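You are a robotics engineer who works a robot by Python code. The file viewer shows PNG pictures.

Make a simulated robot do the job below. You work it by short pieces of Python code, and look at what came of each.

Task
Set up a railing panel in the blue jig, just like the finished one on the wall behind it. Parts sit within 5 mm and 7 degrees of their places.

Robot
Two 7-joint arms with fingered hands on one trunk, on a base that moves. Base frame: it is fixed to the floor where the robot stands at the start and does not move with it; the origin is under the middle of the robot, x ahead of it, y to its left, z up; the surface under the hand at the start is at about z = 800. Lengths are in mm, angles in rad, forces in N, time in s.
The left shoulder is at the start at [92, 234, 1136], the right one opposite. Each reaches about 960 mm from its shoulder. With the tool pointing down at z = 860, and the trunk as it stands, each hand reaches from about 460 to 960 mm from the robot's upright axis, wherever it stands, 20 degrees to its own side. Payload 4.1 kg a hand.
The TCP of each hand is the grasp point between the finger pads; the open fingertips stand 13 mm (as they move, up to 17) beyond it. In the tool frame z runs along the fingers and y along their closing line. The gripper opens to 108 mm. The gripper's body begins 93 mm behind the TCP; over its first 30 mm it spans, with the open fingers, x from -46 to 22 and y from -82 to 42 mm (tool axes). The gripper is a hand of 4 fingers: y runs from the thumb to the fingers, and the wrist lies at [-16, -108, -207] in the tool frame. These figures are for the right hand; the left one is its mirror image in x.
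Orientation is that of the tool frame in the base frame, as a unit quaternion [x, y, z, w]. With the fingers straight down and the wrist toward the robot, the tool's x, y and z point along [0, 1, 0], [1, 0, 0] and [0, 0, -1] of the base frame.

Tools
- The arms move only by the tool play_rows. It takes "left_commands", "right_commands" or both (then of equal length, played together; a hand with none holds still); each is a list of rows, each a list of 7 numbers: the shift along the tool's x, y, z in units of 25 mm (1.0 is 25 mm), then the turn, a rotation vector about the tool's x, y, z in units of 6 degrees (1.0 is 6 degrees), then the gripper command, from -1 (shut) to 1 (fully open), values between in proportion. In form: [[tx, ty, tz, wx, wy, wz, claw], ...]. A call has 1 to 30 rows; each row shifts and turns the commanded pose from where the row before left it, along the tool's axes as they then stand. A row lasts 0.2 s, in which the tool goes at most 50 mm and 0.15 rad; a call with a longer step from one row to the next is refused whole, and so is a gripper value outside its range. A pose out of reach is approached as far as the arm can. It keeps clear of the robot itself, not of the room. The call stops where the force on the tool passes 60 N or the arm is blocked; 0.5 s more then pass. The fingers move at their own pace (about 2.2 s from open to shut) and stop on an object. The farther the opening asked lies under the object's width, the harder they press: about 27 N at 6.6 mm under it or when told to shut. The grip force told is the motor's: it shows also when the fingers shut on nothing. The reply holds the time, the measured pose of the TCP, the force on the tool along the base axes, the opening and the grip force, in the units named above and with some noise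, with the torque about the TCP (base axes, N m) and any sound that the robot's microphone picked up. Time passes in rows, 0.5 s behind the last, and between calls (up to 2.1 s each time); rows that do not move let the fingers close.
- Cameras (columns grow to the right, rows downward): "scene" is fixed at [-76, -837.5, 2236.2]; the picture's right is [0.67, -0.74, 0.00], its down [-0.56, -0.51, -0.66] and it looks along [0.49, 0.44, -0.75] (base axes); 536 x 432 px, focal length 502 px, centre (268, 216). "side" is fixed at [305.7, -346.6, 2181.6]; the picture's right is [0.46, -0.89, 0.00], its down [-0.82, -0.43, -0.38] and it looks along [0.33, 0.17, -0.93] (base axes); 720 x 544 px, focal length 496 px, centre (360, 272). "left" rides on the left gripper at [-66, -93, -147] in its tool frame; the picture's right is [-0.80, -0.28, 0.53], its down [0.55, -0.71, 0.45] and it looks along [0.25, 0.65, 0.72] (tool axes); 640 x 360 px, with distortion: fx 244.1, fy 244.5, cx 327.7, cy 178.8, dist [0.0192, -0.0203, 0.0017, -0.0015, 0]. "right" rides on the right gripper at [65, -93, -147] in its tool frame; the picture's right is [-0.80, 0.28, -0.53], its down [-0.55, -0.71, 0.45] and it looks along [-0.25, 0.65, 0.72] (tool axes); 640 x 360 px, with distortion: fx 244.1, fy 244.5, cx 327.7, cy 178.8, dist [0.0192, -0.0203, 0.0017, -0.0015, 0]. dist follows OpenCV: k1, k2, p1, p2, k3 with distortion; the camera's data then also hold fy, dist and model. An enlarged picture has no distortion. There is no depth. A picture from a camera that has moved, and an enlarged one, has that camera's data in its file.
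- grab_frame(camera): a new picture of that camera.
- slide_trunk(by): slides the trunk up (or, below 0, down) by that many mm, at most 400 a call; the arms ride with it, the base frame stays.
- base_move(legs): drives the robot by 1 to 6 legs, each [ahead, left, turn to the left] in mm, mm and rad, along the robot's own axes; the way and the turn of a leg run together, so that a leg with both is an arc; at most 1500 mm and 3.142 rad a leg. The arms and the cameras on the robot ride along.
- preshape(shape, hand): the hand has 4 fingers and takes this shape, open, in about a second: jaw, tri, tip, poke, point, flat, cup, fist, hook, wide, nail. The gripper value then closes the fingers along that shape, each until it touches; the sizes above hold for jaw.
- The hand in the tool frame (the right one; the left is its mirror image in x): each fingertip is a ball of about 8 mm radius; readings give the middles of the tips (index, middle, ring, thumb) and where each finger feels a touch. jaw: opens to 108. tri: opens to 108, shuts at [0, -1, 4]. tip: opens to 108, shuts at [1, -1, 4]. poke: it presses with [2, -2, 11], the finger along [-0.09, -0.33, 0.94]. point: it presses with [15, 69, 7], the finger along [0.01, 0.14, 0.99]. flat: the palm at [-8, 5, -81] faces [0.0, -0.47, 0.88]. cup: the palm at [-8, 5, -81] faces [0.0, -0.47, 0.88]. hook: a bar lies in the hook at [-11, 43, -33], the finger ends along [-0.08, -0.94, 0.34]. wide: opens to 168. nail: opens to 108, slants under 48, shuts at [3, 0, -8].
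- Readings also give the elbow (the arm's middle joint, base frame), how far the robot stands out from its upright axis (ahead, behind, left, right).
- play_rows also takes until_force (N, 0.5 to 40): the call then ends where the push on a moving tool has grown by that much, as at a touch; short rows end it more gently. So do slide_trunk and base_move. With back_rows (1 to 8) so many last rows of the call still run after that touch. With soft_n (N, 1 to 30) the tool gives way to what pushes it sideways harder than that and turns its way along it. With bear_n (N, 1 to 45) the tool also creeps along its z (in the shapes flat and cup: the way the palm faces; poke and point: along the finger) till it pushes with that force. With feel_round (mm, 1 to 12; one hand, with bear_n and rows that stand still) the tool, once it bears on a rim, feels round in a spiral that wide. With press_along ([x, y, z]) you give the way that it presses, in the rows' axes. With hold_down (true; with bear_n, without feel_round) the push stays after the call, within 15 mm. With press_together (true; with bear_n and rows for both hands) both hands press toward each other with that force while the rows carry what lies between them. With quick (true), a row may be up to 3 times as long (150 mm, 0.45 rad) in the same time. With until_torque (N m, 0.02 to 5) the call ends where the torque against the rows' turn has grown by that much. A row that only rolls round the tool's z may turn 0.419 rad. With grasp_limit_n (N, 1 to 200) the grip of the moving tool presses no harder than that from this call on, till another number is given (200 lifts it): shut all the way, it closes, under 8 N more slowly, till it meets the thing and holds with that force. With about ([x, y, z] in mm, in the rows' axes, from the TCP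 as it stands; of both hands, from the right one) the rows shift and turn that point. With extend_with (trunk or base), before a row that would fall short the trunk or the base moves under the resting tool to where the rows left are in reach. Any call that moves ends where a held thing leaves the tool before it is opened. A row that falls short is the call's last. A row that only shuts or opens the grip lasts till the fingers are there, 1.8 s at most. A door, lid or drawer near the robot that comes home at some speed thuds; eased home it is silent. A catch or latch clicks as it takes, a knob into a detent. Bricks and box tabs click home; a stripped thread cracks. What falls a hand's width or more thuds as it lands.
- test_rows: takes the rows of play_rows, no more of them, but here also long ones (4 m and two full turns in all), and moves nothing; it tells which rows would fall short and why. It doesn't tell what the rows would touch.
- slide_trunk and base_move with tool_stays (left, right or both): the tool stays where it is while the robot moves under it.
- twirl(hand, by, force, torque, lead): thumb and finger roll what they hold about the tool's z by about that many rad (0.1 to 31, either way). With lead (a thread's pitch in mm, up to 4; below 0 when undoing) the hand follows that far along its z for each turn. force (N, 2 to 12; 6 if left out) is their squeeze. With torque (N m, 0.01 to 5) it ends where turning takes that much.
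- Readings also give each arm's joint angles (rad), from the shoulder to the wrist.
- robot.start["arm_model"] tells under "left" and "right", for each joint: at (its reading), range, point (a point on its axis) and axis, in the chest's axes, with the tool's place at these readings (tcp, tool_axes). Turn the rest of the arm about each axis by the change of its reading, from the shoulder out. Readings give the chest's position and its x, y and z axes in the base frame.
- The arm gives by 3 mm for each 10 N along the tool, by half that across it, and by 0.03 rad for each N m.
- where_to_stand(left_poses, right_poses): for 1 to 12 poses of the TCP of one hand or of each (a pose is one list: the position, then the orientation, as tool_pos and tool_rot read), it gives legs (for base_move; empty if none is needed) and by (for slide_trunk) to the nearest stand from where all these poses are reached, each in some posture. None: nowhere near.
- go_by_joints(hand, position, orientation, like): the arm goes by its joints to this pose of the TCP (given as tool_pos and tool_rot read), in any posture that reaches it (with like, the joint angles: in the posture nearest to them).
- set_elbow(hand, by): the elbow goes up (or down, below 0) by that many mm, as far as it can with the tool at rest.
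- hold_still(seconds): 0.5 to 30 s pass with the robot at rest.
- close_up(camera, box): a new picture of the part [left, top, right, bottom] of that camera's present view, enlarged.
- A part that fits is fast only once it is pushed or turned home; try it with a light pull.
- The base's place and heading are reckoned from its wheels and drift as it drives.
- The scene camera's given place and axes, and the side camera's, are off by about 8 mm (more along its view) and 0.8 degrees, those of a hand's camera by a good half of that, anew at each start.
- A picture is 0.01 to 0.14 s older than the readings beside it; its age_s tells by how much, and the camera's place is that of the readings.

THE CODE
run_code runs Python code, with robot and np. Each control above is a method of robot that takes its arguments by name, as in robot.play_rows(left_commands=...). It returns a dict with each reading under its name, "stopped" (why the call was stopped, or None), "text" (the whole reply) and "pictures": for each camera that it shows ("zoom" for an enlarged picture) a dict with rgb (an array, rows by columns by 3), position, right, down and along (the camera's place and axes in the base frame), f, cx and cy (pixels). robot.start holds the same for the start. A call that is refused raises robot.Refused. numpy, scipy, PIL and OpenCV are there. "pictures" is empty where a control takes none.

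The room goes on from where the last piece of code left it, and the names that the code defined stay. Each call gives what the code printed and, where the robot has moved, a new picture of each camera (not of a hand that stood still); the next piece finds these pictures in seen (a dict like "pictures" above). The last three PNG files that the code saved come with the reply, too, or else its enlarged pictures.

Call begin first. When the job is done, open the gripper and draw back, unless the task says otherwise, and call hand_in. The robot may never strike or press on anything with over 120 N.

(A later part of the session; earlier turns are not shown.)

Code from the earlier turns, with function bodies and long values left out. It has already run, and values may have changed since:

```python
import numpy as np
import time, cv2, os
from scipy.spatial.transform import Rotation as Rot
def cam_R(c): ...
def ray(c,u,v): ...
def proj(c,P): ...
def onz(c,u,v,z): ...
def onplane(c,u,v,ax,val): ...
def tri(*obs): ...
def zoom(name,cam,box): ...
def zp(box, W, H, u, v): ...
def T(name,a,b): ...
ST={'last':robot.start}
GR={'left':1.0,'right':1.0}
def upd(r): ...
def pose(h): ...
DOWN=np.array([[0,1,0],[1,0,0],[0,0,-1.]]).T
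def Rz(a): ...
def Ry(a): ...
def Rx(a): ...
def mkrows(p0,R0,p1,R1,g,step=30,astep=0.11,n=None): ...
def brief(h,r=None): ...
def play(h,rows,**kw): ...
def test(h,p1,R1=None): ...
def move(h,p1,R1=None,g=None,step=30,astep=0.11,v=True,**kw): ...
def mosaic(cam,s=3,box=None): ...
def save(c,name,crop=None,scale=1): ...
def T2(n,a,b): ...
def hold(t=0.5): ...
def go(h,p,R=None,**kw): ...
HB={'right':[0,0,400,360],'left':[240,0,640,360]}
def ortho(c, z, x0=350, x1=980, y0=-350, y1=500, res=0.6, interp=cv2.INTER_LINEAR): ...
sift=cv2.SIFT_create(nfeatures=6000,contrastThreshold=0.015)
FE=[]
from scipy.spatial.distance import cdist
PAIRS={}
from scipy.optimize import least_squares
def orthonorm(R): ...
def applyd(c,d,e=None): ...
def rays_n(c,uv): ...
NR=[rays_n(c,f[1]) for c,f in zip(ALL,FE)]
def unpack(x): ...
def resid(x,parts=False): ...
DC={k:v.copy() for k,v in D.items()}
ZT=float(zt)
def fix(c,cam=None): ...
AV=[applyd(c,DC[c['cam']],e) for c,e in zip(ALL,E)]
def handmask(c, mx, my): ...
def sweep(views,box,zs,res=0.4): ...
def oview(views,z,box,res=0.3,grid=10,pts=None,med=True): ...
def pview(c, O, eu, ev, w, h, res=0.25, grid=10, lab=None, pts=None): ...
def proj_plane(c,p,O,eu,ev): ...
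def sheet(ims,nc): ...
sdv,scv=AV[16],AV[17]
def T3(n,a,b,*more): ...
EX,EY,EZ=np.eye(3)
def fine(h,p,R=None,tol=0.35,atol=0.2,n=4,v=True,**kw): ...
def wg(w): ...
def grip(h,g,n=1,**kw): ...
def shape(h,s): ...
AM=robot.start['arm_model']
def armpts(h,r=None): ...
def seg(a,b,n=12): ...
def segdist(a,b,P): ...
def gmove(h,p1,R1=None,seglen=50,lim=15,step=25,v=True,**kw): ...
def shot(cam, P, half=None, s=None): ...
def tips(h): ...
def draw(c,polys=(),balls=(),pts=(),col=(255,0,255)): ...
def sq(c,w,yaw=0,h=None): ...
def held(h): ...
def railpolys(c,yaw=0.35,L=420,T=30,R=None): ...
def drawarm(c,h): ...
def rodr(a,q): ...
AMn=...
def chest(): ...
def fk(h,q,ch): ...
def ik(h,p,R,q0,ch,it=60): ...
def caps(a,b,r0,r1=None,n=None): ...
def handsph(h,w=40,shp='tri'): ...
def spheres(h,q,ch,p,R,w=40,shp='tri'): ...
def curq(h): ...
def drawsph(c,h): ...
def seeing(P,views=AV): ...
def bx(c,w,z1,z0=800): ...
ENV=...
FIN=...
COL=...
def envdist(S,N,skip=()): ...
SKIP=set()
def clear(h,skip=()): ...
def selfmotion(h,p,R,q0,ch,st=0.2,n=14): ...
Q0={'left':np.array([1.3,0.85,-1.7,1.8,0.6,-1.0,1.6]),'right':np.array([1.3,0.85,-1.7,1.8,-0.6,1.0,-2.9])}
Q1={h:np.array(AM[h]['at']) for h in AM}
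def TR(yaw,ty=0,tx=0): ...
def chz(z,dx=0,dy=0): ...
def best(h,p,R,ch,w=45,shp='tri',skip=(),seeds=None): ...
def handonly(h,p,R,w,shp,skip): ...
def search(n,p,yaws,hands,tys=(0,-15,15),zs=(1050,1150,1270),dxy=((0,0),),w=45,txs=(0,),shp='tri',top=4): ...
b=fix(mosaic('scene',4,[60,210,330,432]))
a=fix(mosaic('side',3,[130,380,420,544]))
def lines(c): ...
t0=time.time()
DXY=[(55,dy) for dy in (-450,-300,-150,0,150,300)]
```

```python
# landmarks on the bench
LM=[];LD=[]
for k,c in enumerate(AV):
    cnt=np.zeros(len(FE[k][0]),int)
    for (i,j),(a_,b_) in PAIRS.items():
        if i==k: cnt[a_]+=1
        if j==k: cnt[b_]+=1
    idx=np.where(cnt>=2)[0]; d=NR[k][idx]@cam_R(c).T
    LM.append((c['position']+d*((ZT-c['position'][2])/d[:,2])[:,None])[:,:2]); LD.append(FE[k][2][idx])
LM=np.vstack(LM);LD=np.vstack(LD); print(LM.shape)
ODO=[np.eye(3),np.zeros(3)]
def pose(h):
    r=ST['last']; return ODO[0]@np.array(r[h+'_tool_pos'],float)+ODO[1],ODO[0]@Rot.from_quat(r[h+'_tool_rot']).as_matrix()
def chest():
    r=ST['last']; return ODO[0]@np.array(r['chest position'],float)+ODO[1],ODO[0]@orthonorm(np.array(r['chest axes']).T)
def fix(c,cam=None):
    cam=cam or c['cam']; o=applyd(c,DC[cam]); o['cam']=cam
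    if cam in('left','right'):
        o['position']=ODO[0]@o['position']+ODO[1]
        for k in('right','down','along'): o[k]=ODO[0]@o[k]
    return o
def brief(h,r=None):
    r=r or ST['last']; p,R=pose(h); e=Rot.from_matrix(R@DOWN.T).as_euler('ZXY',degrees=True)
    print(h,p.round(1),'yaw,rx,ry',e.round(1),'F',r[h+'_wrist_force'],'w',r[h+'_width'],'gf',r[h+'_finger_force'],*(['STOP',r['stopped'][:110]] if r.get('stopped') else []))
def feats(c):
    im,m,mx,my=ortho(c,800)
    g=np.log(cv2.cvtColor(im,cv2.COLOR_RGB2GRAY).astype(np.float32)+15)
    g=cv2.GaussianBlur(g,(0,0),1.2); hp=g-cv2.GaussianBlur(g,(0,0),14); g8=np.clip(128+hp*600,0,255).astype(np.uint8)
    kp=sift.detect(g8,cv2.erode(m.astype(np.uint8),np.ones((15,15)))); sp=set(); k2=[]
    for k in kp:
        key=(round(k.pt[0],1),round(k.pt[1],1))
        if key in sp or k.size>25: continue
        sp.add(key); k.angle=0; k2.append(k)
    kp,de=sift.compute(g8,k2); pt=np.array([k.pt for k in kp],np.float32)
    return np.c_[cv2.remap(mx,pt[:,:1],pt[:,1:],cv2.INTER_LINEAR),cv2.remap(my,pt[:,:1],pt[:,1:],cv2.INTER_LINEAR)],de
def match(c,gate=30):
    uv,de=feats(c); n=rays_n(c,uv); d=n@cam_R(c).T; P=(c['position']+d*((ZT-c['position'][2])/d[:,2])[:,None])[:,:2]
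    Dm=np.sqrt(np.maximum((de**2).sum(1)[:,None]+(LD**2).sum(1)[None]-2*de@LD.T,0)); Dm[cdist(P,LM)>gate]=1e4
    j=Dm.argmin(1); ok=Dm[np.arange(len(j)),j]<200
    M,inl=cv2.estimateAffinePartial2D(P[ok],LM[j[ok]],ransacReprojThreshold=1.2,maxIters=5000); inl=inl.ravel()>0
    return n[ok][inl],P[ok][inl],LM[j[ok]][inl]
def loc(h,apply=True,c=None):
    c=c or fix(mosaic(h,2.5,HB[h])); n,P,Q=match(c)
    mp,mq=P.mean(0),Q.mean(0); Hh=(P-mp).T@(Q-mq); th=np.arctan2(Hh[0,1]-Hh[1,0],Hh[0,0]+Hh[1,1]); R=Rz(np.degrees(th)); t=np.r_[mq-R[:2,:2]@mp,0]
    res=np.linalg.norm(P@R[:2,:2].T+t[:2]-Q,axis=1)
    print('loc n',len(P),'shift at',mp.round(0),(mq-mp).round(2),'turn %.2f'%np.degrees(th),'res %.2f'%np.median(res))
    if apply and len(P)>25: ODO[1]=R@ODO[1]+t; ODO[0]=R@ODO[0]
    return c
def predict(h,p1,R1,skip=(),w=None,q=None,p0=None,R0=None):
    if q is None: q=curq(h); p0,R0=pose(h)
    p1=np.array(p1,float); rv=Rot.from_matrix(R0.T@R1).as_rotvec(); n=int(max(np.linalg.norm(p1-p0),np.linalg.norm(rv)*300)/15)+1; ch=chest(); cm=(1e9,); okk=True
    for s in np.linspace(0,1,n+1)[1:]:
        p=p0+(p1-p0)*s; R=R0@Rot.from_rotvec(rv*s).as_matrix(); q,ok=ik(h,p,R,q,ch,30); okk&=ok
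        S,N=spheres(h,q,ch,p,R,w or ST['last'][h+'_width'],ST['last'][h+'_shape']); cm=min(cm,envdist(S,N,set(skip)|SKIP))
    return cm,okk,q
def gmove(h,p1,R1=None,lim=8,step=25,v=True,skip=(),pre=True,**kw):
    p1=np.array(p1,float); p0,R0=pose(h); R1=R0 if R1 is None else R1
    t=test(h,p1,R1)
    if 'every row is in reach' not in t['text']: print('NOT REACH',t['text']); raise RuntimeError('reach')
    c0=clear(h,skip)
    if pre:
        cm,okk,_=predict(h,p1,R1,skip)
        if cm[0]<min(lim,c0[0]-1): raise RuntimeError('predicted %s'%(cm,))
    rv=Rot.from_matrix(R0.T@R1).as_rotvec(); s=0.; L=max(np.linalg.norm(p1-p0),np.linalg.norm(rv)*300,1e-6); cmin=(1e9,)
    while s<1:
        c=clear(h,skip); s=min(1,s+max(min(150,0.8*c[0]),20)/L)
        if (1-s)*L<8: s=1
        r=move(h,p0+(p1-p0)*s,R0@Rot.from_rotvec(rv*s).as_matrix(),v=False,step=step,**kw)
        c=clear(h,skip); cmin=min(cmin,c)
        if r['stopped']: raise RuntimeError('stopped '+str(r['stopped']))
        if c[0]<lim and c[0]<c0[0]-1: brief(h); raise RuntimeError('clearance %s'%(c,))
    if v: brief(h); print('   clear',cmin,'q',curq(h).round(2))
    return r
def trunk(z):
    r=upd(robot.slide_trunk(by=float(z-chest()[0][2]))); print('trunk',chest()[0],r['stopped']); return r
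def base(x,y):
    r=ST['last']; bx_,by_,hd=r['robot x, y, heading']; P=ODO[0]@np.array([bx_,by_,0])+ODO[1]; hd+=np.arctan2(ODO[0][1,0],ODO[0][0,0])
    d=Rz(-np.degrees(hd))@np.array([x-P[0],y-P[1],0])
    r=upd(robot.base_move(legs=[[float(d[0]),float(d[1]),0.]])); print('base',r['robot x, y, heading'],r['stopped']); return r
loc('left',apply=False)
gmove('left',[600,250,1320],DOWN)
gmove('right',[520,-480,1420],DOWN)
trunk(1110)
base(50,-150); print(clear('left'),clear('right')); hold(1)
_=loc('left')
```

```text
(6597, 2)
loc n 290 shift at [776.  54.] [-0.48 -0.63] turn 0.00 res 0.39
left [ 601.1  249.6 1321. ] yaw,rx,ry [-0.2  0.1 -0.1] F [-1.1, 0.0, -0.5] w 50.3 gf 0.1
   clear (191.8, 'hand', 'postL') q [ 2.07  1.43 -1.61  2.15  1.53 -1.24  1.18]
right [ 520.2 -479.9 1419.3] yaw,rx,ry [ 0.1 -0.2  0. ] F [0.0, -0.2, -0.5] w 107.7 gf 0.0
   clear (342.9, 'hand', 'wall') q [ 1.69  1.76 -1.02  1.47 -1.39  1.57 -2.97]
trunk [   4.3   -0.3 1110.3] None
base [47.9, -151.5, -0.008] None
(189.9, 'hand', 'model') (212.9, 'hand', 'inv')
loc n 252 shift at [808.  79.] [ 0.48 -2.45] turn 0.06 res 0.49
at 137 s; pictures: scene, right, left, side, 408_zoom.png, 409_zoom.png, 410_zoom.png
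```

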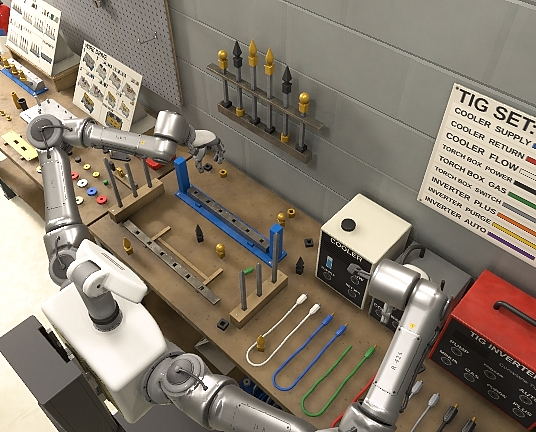

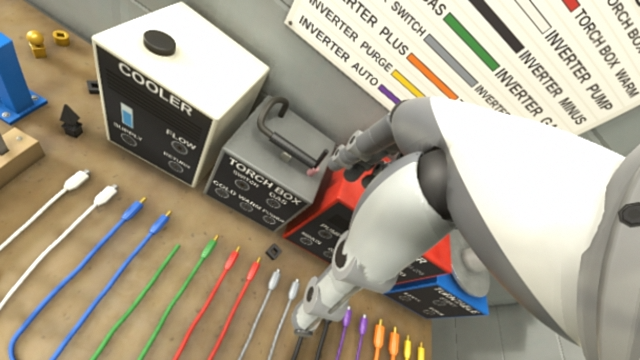

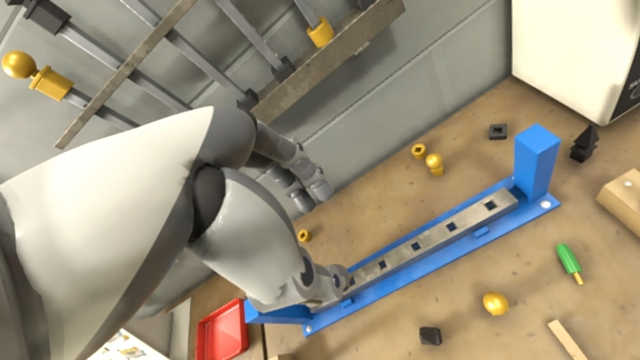

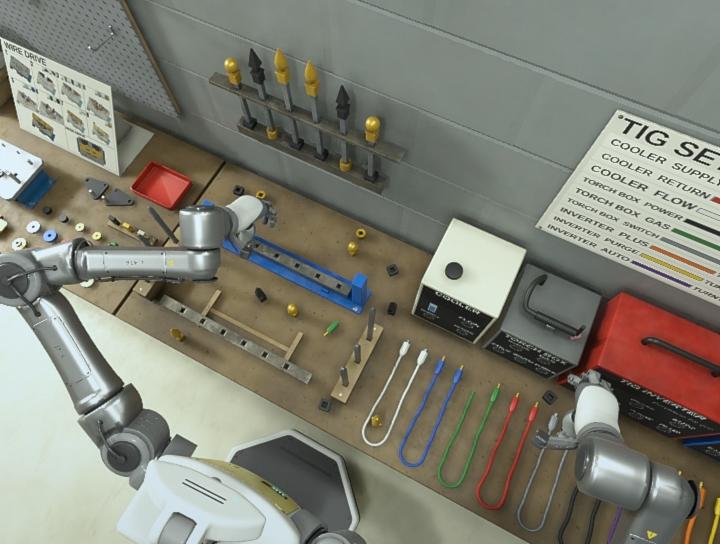

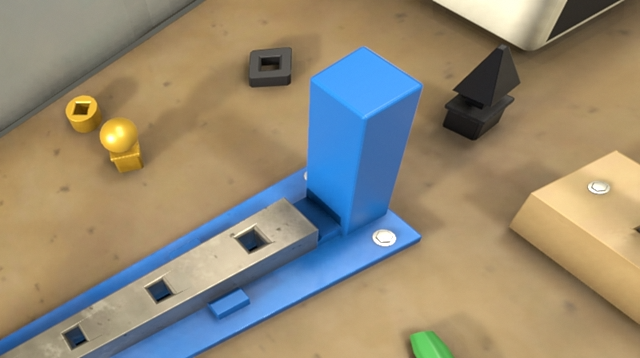

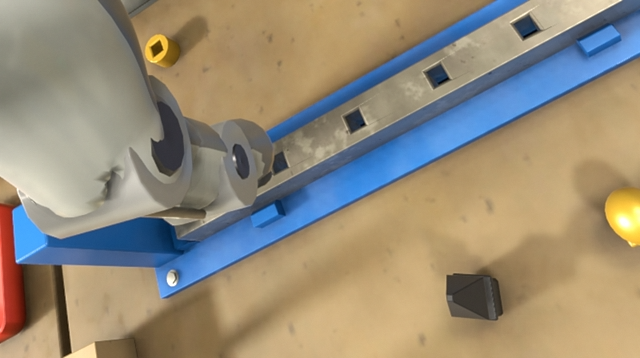

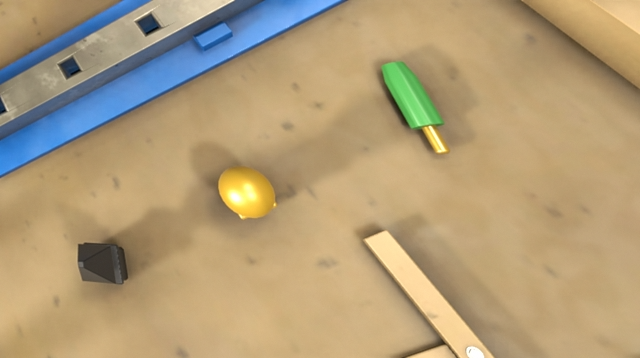

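```python
def nop(): save(np.zeros((4,4,3),np.uint8),'n')
HOLE=[np.array([714.3,118.2,844.])+Rz(0.33)@[0,k*70,0] for k in (2.5,1.5,.5,-.5,-1.5,-2.5)]
def sim(h,way,skip=(),w=None,q=None):
    p0,R0=pose(h); q=curq(h) if q is None else q; o=[]
    for p,R in way:
        cm,ok,q=predict(h,p,R,skip,w,q,p0,R0); p0,R0=np.array(p,float),R; o.append((cm,ok))
    return o,q
for yaw in (5,20,35):
    R=TR(yaw); R2=TR(yaw-5); c_=COL['g1'][0]
    way=[([760,260,1080],R),([860,300,930],R),([*c_,880],R),([*c_,816],R),([*c_,890],R),([800,240,900],R2),([*HOLE[1][:2],900],R2),([*HOLE[1][:2],860],R2)]
    o,q=sim('left',way,('g1','table','brail'),44); print(yaw,o,q)
R=TR(20); print(test('left',[*c_,816],R)['text'])
nop()
```

```text
5 [((79.4, 'hand', 'model'), True), ((34.4, 'hand', 'wall'), True), ((15.3, 'hand', 'wall'), True), ((15.3, 'hand', 'wall'), True), ((15.3, 'hand', 'wall'), True), ((25.2, 'hand', 'wall'), True), ((67.6, 'fore', 'pLn'), True), ((37.0, 'hand', 'jig'), True)] [ 1.444  1.413 -1.812  1.969  0.857 -0.704  1.299]
20 [((79.2, 'hand', 'model'), True), ((34.2, 'hand', 'wall'), True), ((15.1, 'hand', 'wall'), True), ((15.1, 'hand', 'wall'), True), ((15.1, 'hand', 'wall'), True), ((25.0, 'hand', 'wall'), True), ((69.4, 'hand', 'postL'), True), ((37.0, 'hand', 'jig'), True)] [ 1.484  1.372 -1.853  1.994  0.8   -0.889  1.605]
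35 [((81.7, 'hand', 'model'), True), ((36.7, 'hand', 'wall'), True), ((17.6, 'hand', 'wall'), True), ((17.6, 'hand', 'wall'), True), ((17.6, 'hand', 'wall'), True), ((27.3, 'hand', 'wall'), True), ((68.0, 'hand', 'postL'), True), ((37.0, 'hand', 'jig'), True)] [ 1.539  1.312 -1.899  1.998  0.838 -1.068  1.858]
every row is in reach
left fingertips at the last pose, as now bent (base frame): [[915.0, 322.0, 812.0], [909.0, 340.0, 812.0], [864.0, 342.0, 876.0], [849.0, 311.0, 813.0]]
at 137 s; pictures: scene, side
```

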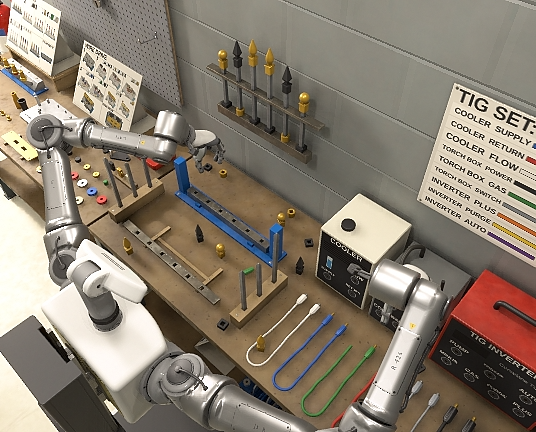

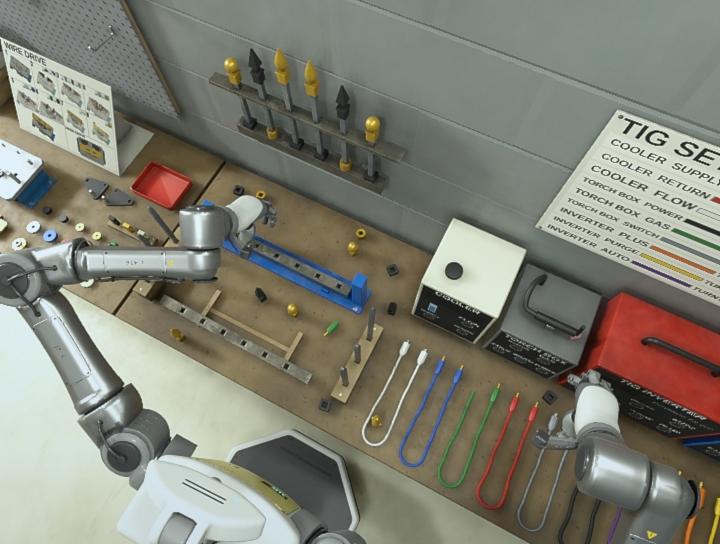

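```python
def colpolys(c,yaw,h,z0=ZT,gold=None):
    t=np.array([c[0],c[1],z0+h]); o=[sq(t,16.5,yaw)]
    if h>15: a_=np.linspace(0,6.2832,40); o.append(t+np.c_[15*np.cos(a_),15*np.sin(a_),0*a_])
    else: o.append(sq(t,30,yaw))
    return o
def topv(c,P,yaw=None,h=None,half=25,res=0.125,lab=None):
    im=pview(c,P,-EY,EX,2*half,2*half,res,10,lab)
    if yaw is not None:
        for Q in colpolys(P,yaw,h,P[2]-h) if h else [sq(P,16.5,yaw)]:
            uv=np.c_[(P[1]-Q[:,1]+half)/res,(P[0]-Q[:,0]+half)/res]; cv2.polylines(im,[np.round(uv*16).astype(np.int32)],True,(255,0,255),1,cv2.LINE_AA,4)
    return im
R=TR(20); c_=COL['g1'][0]
grip('left',wg(42))
gmove('left',[760,260,1080],R); gmove('left',[860,300,930],R,step=15); gmove('left',[*c_,850],R,step=10,skip=('g1',)); hold(.5)
P=np.array([*c_,821.5]); z=shot('left',P,s=4)
save(sheet([draw(z,colpolys(c_,5,21),tips('left')),topv(z,P,5,21,22.5)],2),'o1'); brief('left')
```

```text
left [ 758.1  261.1 1080.9] yaw,rx,ry [20.   0.3  0. ] F [0.1, 0.4, -0.5] w 41.0 gf 0.2
   clear (82.5, 'hand', 'model') q [ 1.85  1.41 -1.73  1.78  1.35 -1.15  1.19]
left [859.4 300.3 931.5] yaw,rx,ry [20.  -0.1 -0.3] F [0.0, 0.6, 0.4] w 41.0 gf 0.0
   clear (36.4, 'hand', 'wall') q [ 1.57  1.16 -1.79  1.37  1.27 -0.83  1.12]
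left [880.6 316.1 849.5] yaw,rx,ry [20.  -0.1  0.1] F [-0.9, -0.7, -0.4] w 41.0 gf 0.1
   clear (15.0, 'hand', 'wall') q [ 1.45  1.04 -1.8   1.19  1.27 -0.7   1.09]
left [880.5 316.3 850. ] yaw,rx,ry [20.   0.1 -0.1] F [0.6, -0.3, -0.6] w 41.0 gf 0.0
at 152 s; pictures: scene, left, side, o1.png
```

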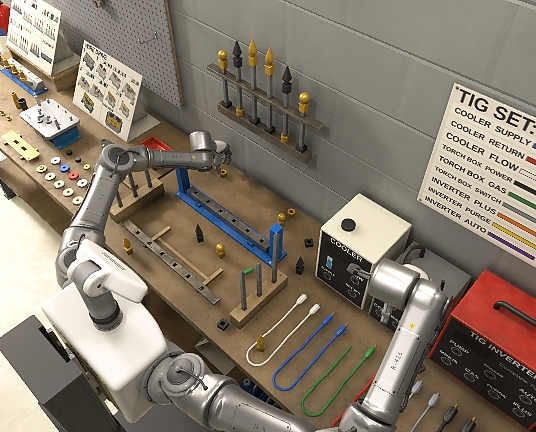

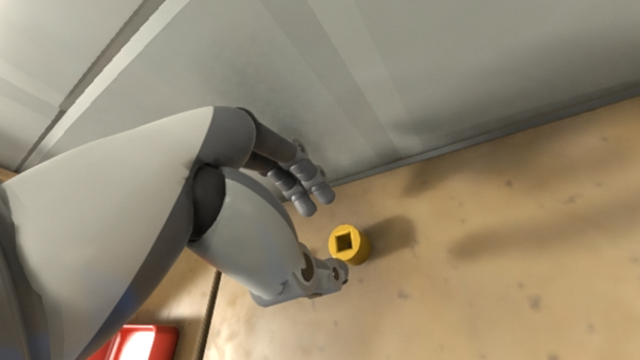

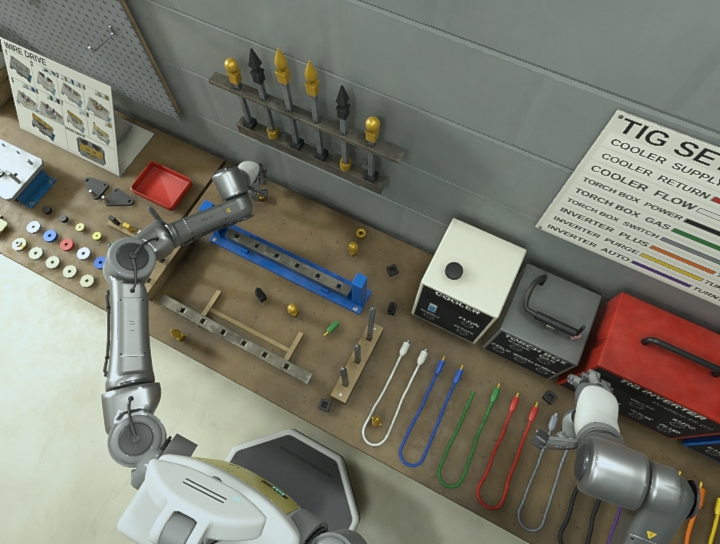

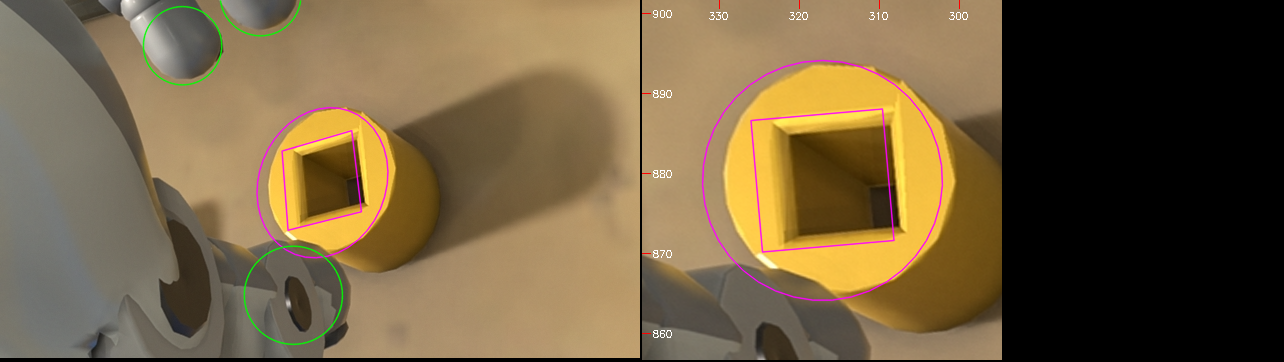

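```python
c=loc('left',apply=False); c2=loc('right',apply=False)
def pnp(c):
    n,P,Q=match(c); Q3=np.c_[Q,np.full(len(Q),ZT)]
    def f(e):
        cc=applyd(c,np.zeros(6),e); d=n@cam_R(cc).T; return ((cc['position']+d*((ZT-cc['position'][2])/d[:,2])[:,None])[:,:2]-Q).ravel()/0.3
    s=least_squares(lambda e:np.r_[f(e),e[:3]/3,e[3:]/0.3],np.zeros(6),loss='soft_l1'); return s.x,len(Q),np.median(np.abs(f(s.x)))*.3
print(pnp(c)); print(ST['last']['robot x, y, heading'],ODO); nop()
```

```text
loc n 7 shift at [856. 239.] [-1.    1.59] turn 0.31 res 0.67
loc n 7 shift at [ 741. -216.] [0.46 2.69] turn 0.05 res 0.23
(array([-1.263,  0.796,  2.103,  0.1  ,  0.02 ,  0.216]), 7, np.float64(0.11134595652035273))
[47.9, -151.4, -0.008] [array([[ 1.   , -0.001,  0.   ],
       [ 0.001,  1.   ,  0.   ],
       [ 0.   ,  0.   ,  1.   ]]), array([ 0.562, -3.324,  0.   ])]
at 152 s; pictures: none, as the robot has not moved
```

```python
ODO[1]=ODO[1]+[0,2.1,0]
R=TR(20)
r=move('left',[*c_,828],R,step=5,until_force=4)
r=move('left',[*c_,817],R,step=3,until_force=4)
r=grip('left',wg(32),grasp_limit_n=10); r=grip('left',-1,2,grasp_limit_n=10); r=hold(.5); brief('left'); print(r['left_touch'],r['left_fingertips'])
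p,R=pose('left'); r=move('left',p+[-3,0,25],step=5); hold(.5); p1,R1=pose('left')
P=np.array([*c_,821.5])+p1-p; z=shot('left',P,s=5)
save(sheet([draw(z,colpolys(P,5,21,P[2]-21),tips('left')),topv(z,P,5,21,22.5)],2),'o1'); print(P)
```

```text
left [878.2 317.7 827.9] yaw,rx,ry [20.   0.1 -0.1] F [-0.2, -0.1, 0.0] w 41.0 gf 0.1
left [879.3 314.8 816.9] yaw,rx,ry [20.   0.1 -0.1] F [-0.2, -0.1, -0.3] w 41.0 gf 0.0
left [879.3 314.9 817.2] yaw,rx,ry [20.   0.1 -0.1] F [-0.3, -1.0, -0.5] w 23.0 gf 6.8
[[-5.6, 13.0, 4.1], [7.0, 13.7, 3.3], None, [1.6, -13.0, 2.9]] [[-8.5, 18.4, 4.2], [10.1, 18.9, 4.1], [27.2, -6.8, -69.5], [1.8, -20.0, 3.0]]
left [876.7 316.6 841. ] yaw,rx,ry [20.   0.1 -0.1] F [0.0, -0.8, -0.8] w 21.6 gf 10.1
[876.598 318.697 845.3  ]
at 159 s; pictures: scene, left, side, o1.png
```

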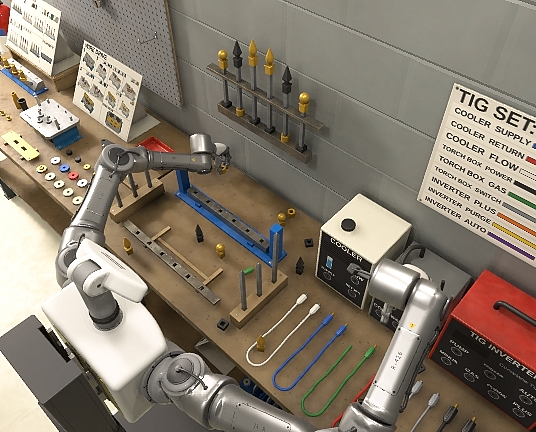

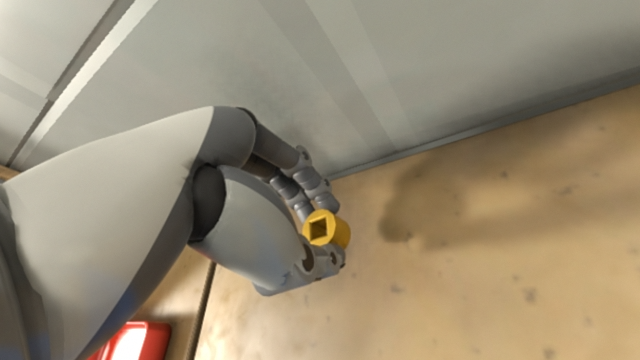

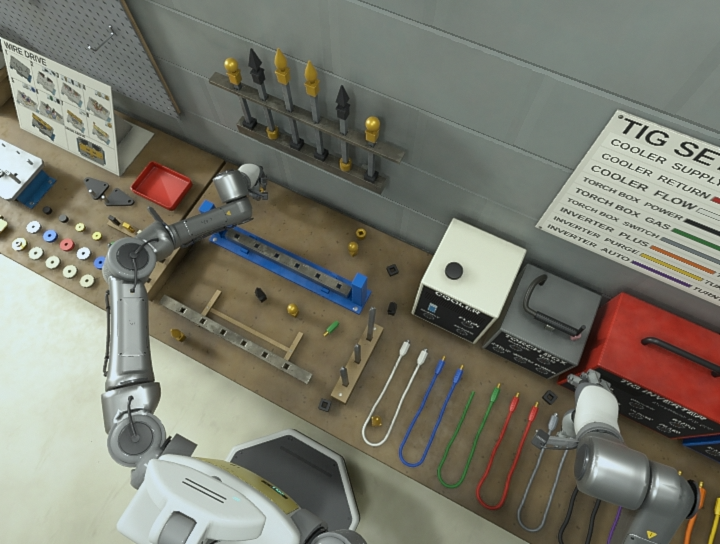

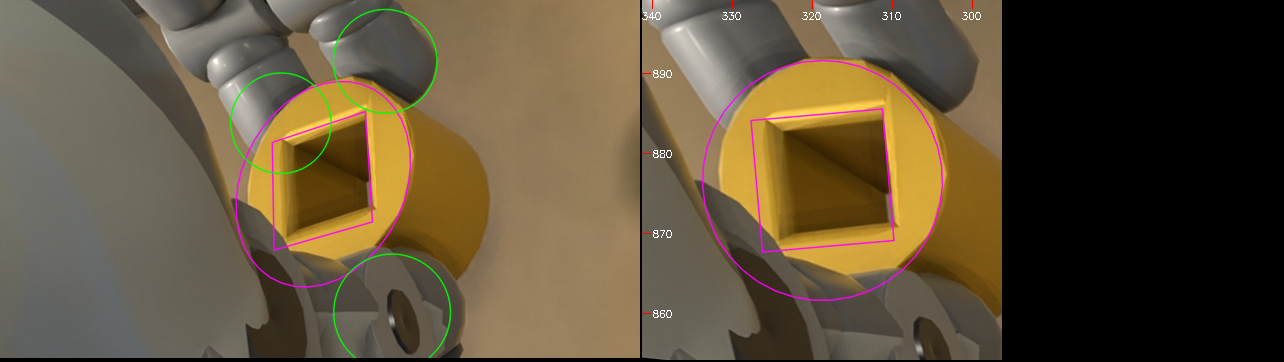

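```python
HELD={}
def sethold(h,P,yaw):
    p,R=pose(h); HELD[h]=(R.T@(np.array(P,float)-p),R.T@Rz(yaw))
def heldpose(h):
    p,R=pose(h); return p+R@HELD[h][0],R@HELD[h][1]
def toolfor(h,P,yaw):
    R=Rz(yaw)@HELD[h][1].T; return np.array(P,float)-R@HELD[h][0],R
sethold('left',[877.6,317.4,845.3],5.5); del ENV['g1']
R=TR(20)
gmove('left',[870,310,900],R,step=12,v=False); 
p,R2=toolfor('left',HOLE[1]+[0,0,21+30],0.33)
gmove('left',[800,240,905],R2,step=15,v=False); gmove('left',p,R2,step=15)
def rel(h,d,n=1,**kw):
    p,R=pose(h); return play(h,[[*(R.T@np.array(d,float)/25/n).tolist(),0,0,0,GR[h]]]*n,**kw)
p0=pose('left')[0]; cum=np.zeros(3)
for d in [(0,0,0),(0,0,0),(0,1,0),(0,0,0),(0,1,0),(0,1,0),(0,-1,0),(0,-1,0),(0,-1,0),(0,0,-3),(0,0,3),(1,0,0),(-1,0,0),(0,.3,0),(0,.3,0),(0,.3,0),(0,-.3,0)]:
    rel('left',d); cum+=d; print(d,(pose('left')[0]-p0-cum).round(1),Rot.from_matrix(pose('left')[1]@R2.T).as_rotvec(degrees=True).round(1))
nop()
```

```text
left [712.5 221.1 893.3] yaw,rx,ry [15.2  0.   0. ] F [0.4, -0.4, -1.0] w 21.6 gf 10.2
   clear (37.3, 'hand', 'brail') q [ 1.54  1.4  -1.82  2.04  0.87 -0.94  1.56]
(0, 0, 0) [0.4 0.  0.2] [-0.1  0.2  0.3]
(0, 0, 0) [0.5 0.  0.2] [-0.1  0.2  0.3]
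(0, 1, 0) [ 0.8  0.2 -3.2] [-0.1  0.2  0.3]
(0, 0, 0) [ 0.8  0.2 -3.1] [-0.1  0.2  0.3]
(0, 1, 0) [ 1.7 -0.2 -0.2] [-0.1  0.2  0.3]
(0, 1, 0) [ 1.7 -0.1 -1.9] [-0.1  0.2  0.3]
(0, -1, 0) [ 1.3  0.7 -1.1] [-0.1  0.2  0.3]
(0, -1, 0) [ 1.3  1.8 -1.1] [-0.1  0.2  0.3]
(0, -1, 0) [-0.   1.2 -0.2] [-0.1  0.2  0.3]
(0, 0, -3) [ 1.5 -0.9 -1.3] [-0.1  0.2  0.3]
(0, 0, 3) [ 0.8 -0.4 -0.2] [-0.1  0.2  0.3]
(1, 0, 0) [-0.2 -0.4 -0.6] [-0.1  0.2  0.3]
(-1, 0, 0) [ 0.9  0.  -0.3] [-0.1  0.2  0.3]
(0, 0.3, 0) [ 1.  -0.2 -0.3] [-0.1  0.2  0.3]
(0, 0.3, 0) [ 1.  -0.6 -0.3] [-0.1  0.2  0.3]
(0, 0.3, 0) [ 1.  -0.9 -0.3] [-0.1  0.2  0.3]
(0, -0.3, 0) [-0.4  0.6 -1.2] [-0.1  0.2  0.3]
at 180 s; pictures: scene, left, side
```

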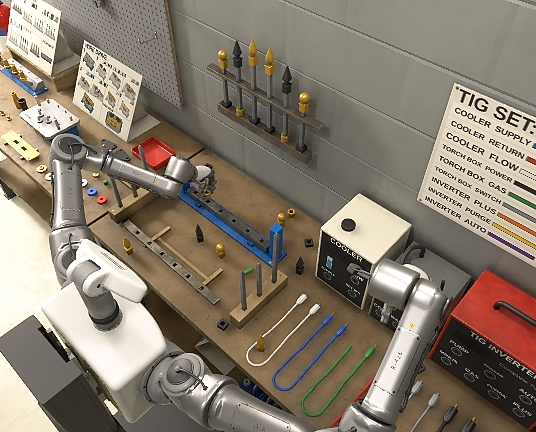

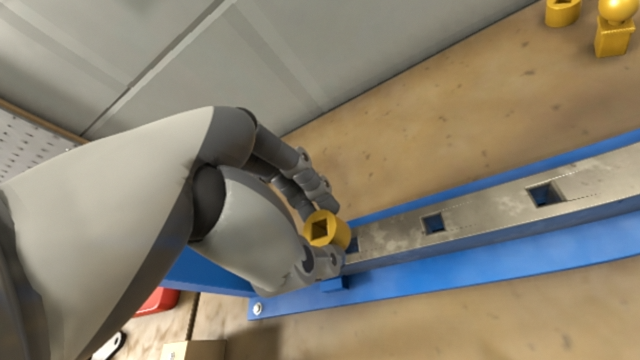

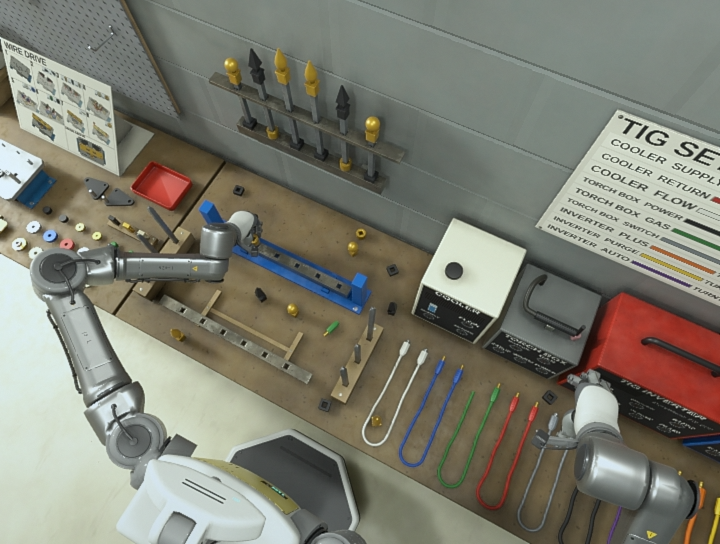

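```python
def rawpose(h):
    r=ST['last']; return np.array(r[h+'_tool_pos'],float),Rot.from_quat(r[h+'_tool_rot']).as_matrix()
CMD={h:list(rawpose(h))+[1.0] for h in('left','right')}   # pos, R, variance
def resetcmd(h=None):
    for k in ([h] if h else CMD): CMD[k]=list(rawpose(k))+[0.7]
def cmd(h): return ODO[0]@CMD[h][0]+ODO[1],ODO[0]@CMD[h][1]
FB={'left':np.zeros(3),'right':np.zeros(3)}
def play(h,rows,**kw):
    for i in range(0,len(rows),30):
        rr=rows[i:i+30]; r=upd(robot.play_rows(**{h+'_commands':rr},**kw)); GR[h]=rr[-1][6]
        p,R,var=CMD[h]; p0=p.copy(); L=0
        for w in rr:
            p=p+R@np.array(w[:3])*25; R=R@Rot.from_rotvec(np.radians(6*np.array(w[3:6]))).as_matrix(); L+=np.linalg.norm(w[:3])*25+np.linalg.norm(w[3:6])*20
        pm,Rm=rawpose(h)
        if r['stopped'] or any(k in kw for k in('bear_n','soft_n')):
            d=p-p0
            if r['stopped'] and np.linalg.norm(d)>1 and 'row\'s line' in r['stopped'] and L<np.linalg.norm(d)+8:
                u=d/np.linalg.norm(d); CMD[h]=[p0+u*((pm-p0)@u),R,var+.2]
            else: resetcmd(h)
            break
        if L>0.9 and np.linalg.norm(np.array(r[h+'_wrist_force'])-FB[h])<3:
            var+=0.02+(0.004*L)**2; k=var/(var+0.7); var*=1-k
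            if np.linalg.norm(pm-p)>5: k=1;var=.7
            p=p+k*(pm-p); R=Rot.from_rotvec(Rot.from_matrix(Rm@R.T).as_rotvec()*max(k,.2)).as_matrix()@R
        CMD[h]=[p,R,var]
    return r
def move(h,p1,R1=None,g=None,step=30,astep=0.11,v=True,**kw):
    p0,R0=cmd(h); R1=R0 if R1 is None else R1
    r=play(h,mkrows(p0,R0,np.array(p1,float),R1,GR[h] if g is None else g,step,astep),**kw)
    if v or r['stopped']: brief(h)
    return r
def rel(h,d,step=5,**kw): return move(h,cmd(h)[0]+np.array(d,float),step=step,**kw)
def fine(h,p,R=None,tol=0.6,n=8,v=True):
    # land again until the sideways error is small
    p=np.array(p,float)
    for i in range(n):
        e=pose(h)[0]-p
        if np.linalg.norm(e[:2])<tol and abs(e[2])<2.2: break
        move(h,p+[0,0,0.8 if cmd(h)[0][2]<=p[2] else -0.8],R,v=False,step=8)
    if v: brief(h)
_tr,_ba=trunk,base
def trunk(z): r=_tr(z); hold(1); resetcmd(); return r
def base(x,y): r=_ba(x,y); hold(2); resetcmd(); return r
p,R2=toolfor('left',HOLE[1]+[0,0,21+30],0.33); fine('left',p,R2); hold(.5)
c=fix(mosaic('left',4,[300,170,580,280]))
ims=[topv(c,HOLE[k],0.33,None,20,0.125,k) for k in (2,3)]; Ph,Rh=heldpose('left'); print(Ph)
ims.append(topv(c,Ph,0.33,21,20))
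save(sheet(ims,3),'o1')
```

```text
left [713.1 222.3 890.8] yaw,rx,ry [15.2  0.2 -0.1] F [-0.1, -0.8, -0.7] w 22.2 gf 9.6
[714.175 222.841 895.202]
at 182 s; pictures: scene, side, o1.png
```

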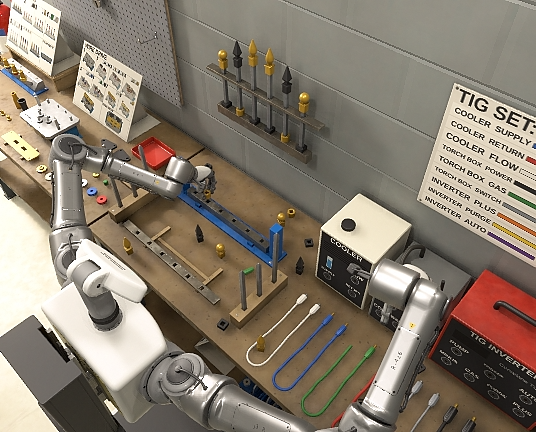

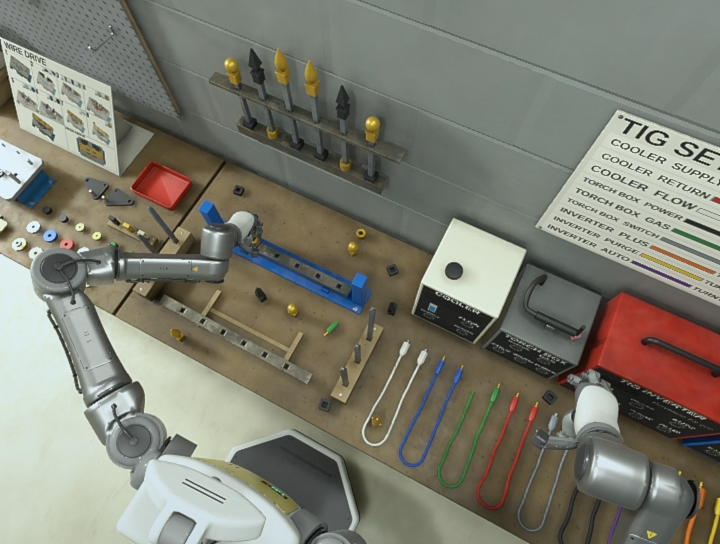

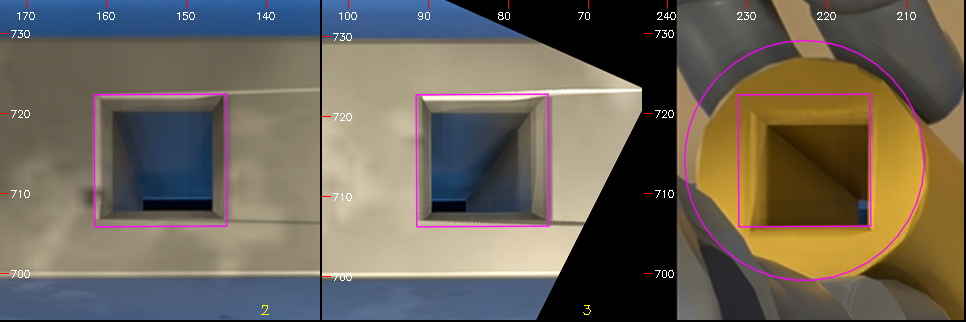

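```python
p,R2=toolfor('left',HOLE[1]+[0,0,21+6],0.33); move('left',p,R2,step=6); fine('left',p,R2)
r=rel('left',[0,0,-9],step=1,until_force=1.5); r=hold(.5); print(r['left_mean force']); print(heldpose('left')[0])
P=HOLE[1]+[0,0,21]; z=shot('left',P,s=5); save(topv(z,P,0.33,21,20),'o1')
```

```text
left [713.7 222.  866.1] yaw,rx,ry [15.2  0.2 -0.1] F [-0.3, 0.4, -0.6] w 22.2 gf 10.4
left [712.6 221.9 866.3] yaw,rx,ry [14.5 -0.  -0.2] F [0.4, -0.6, -1.9] w 22.2 gf 10.2
left [713.  222.7 863. ] yaw,rx,ry [14.5 -0.  -0.2] F [0.3, -0.1, 0.5] w 21.6 gf 10.1 STOP stopped in row 6 (left hand): the force on the tool changed by as much as was asked; the commanded pose now li
[-0.08, 0.08, 0.04]
[713.975 223.548 867.3  ]
at 187 s; pictures: scene, left, side, o1.png
```

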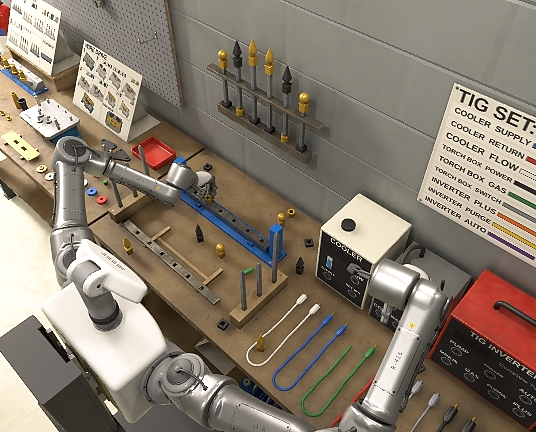

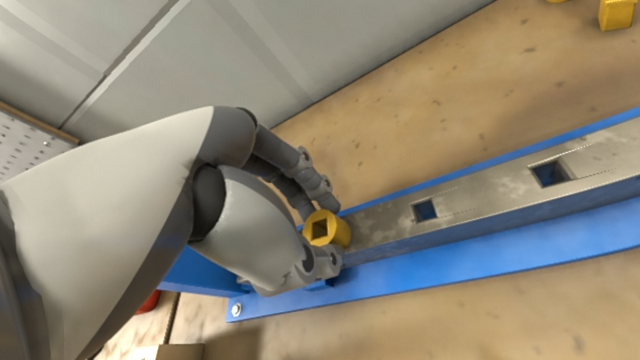

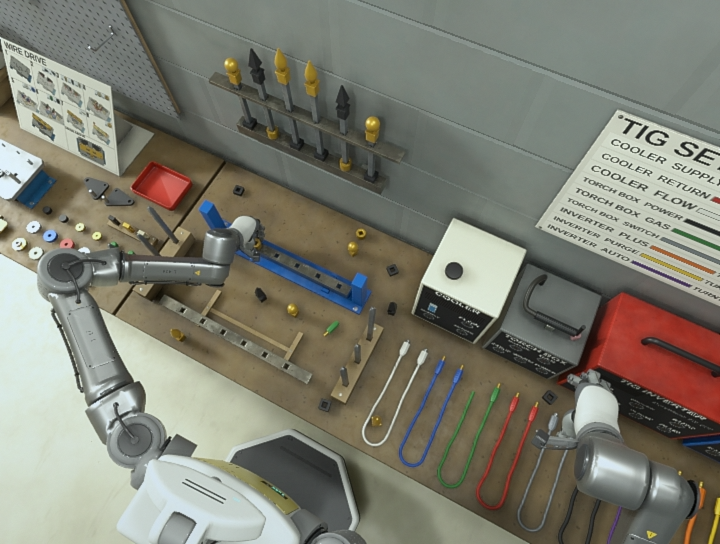

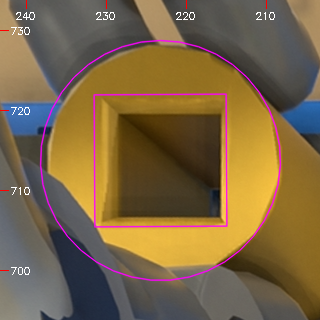

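```python
grip('left',wg(42)); hold(.5); rel('left',[0,0,35],step=6); hold(.5)
z=shot('left',P,s=5); save(topv(z,P,0.33,21,20),'o1')
ENV['c1']=bx(HOLE[1],30,865)
c_=COL['b1'][0]
for ty in (0,-8,-12):
    R=TR(7,ty); R2=TR(0.33,ty)
    way=[([760,250,960],R),([850,320,960],R),([*c_,930],R),([*c_,813],R),([*c_,930],R),([840,300,940],R),([760,250,930],R2),([*HOLE[0][:2],900],R2),([*HOLE[0][:2],857],R2)]
    o,q=sim('left',way,('b1','table','brail','jig'),42); print(ty,o,q)
```

```text
left [714.1 221.7 896.7] yaw,rx,ry [14.5 -0.  -0.2] F [0.7, -0.3, -0.2] w 41.6 gf 0.0
0 [((31.2, 'hand', 'c1'), True), ((33.6, 'hand', 'model'), True), ((30.5, 'hand', 'wall'), True), ((-4.0, 'wrist', 'postL'), True), ((9.3, 'wrist', 'postL'), True), ((34.0, 'hand', 'wall'), True), ((55.1, 'hand', 'c1'), True), ((11.8, 'hand', 'postL'), True), ((1.7, 'hand', 'postL'), True)] [ 1.451  1.478 -1.871  1.883  0.944 -0.579  1.154]
-8 [((31.2, 'hand', 'c1'), True), ((35.2, 'hand', 'model'), True), ((31.2, 'hand', 'wall'), True), ((10.5, 'wrist', 'postL'), True), ((23.5, 'wrist', 'postL'), True), ((34.7, 'hand', 'wall'), True), ((55.1, 'hand', 'c1'), True), ((-0.1, 'hand', 'postL'), True), ((-13.5, 'hand', 'postL'), True)] [ 1.445  1.498 -1.869  1.847  1.115 -0.45   1.06 ]
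-12 [((31.2, 'hand', 'c1'), True), ((36.5, 'hand', 'model'), True), ((31.6, 'hand', 'wall'), True), ((17.6, 'wrist', 'postL'), True), ((27.9, 'hand', 'postL'), True), ((35.1, 'hand', 'wall'), True), ((54.3, 'hand', 'postL'), True), ((-5.6, 'hand', 'postL'), True), ((-20.6, 'hand', 'postL'), True)] [ 1.446  1.503 -1.872  1.827  1.236 -0.391  0.98 ]
at 191 s; pictures: scene, left, side, o1.png
```

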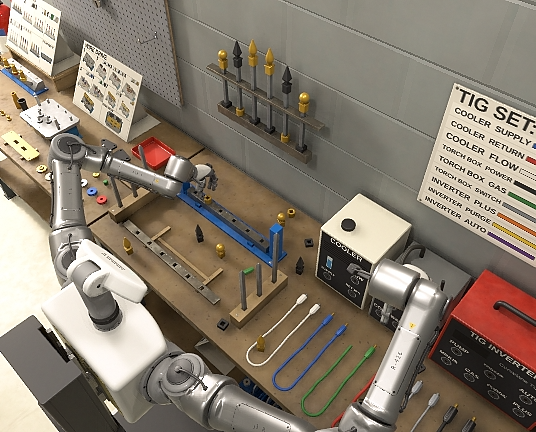

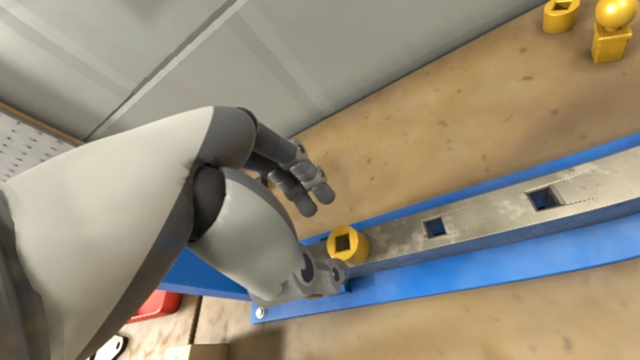

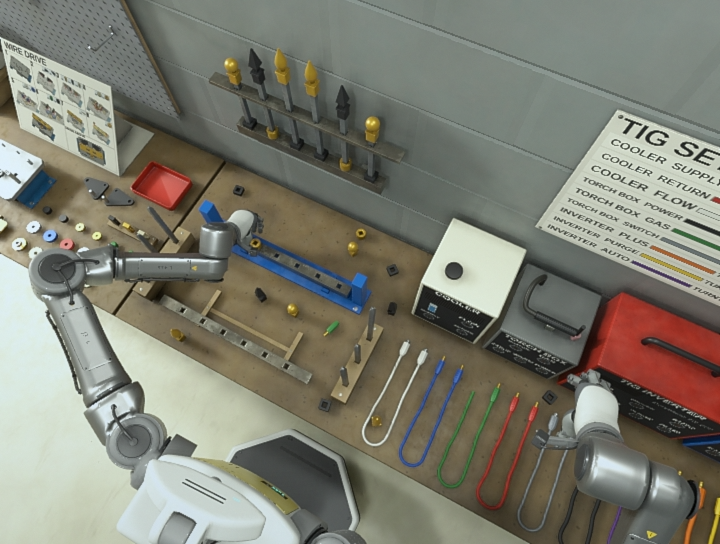

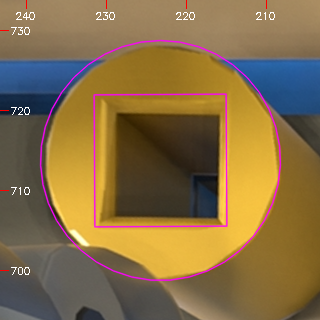

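```python
gmove('left',[740,230,950],TR(7),v=False)
shape('left','tip'); grip('left',wg(42)); hold(.5); print(ST['last']['left_fingertips'])
for ty in (-12,-16,-20):
    R=TR(7,ty); R2=TR(0.33,ty)
    way=[([780,240,1000],R),([850,340,990],R),([*c_,940],R),([*c_,813],R),([*c_,940],R),([850,340,990],R),([780,200,990],R2),([*HOLE[5][:2]+[0,30],950],R2),([*HOLE[5][:2],900],R2),([*HOLE[5][:2],857],R2)]
    o,q=sim('left',way,('b1','table','brail','jig'),42); print(ty,o,q)
nop()
```

```text
[[-0.3, 29.2, 4.4], [10.7, -3.6, -51.0], [26.9, -8.7, -59.0], [2.0, -29.2, 2.8]]
-12 [((78.9, 'hand', 'model'), True), ((14.4, 'hand', 'model'), True), ((17.8, 'hand', 'model'), True), ((17.6, 'wrist', 'postL'), True), ((27.6, 'hand', 'postL'), True), ((14.4, 'hand', 'model'), True), ((19.7, 'hand', 'model'), True), ((74.2, 'hand', 'postR'), True), ((44.6, 'hand', 'postR'), True), ((44.6, 'hand', 'postR'), True)] [ 1.512  0.95  -1.76   2.004  0.72  -0.907  1.866]
-16 [((79.6, 'hand', 'postL'), True), ((15.9, 'hand', 'model'), True), ((19.7, 'hand', 'model'), True), ((22.5, 'hand', 'postL'), True), ((25.3, 'fore', 'pLf'), True), ((15.9, 'hand', 'model'), True), ((21.1, 'hand', 'model'), True), ((73.9, 'hand', 'postR'), True), ((44.3, 'hand', 'postR'), True), ((44.3, 'hand', 'postR'), True)] [ 1.476  0.977 -1.74   2.005  0.688 -0.846  1.892]
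-20 [((78.9, 'hand', 'postL'), True), ((17.7, 'hand', 'model'), True), ((22.8, 'hand', 'model'), True), ((21.3, 'hand', 'postL'), True), ((24.6, 'fore', 'pLf'), True), ((17.7, 'hand', 'model'), True), ((22.7, 'hand', 'model'), True), ((73.7, 'hand', 'postR'), True), ((44.0, 'hand', 'postR'), True), ((44.0, 'hand', 'postR'), True)] [ 1.495  1.    -1.796  2.     0.633 -0.743  1.978]
at 196 s; pictures: scene, left, side
```

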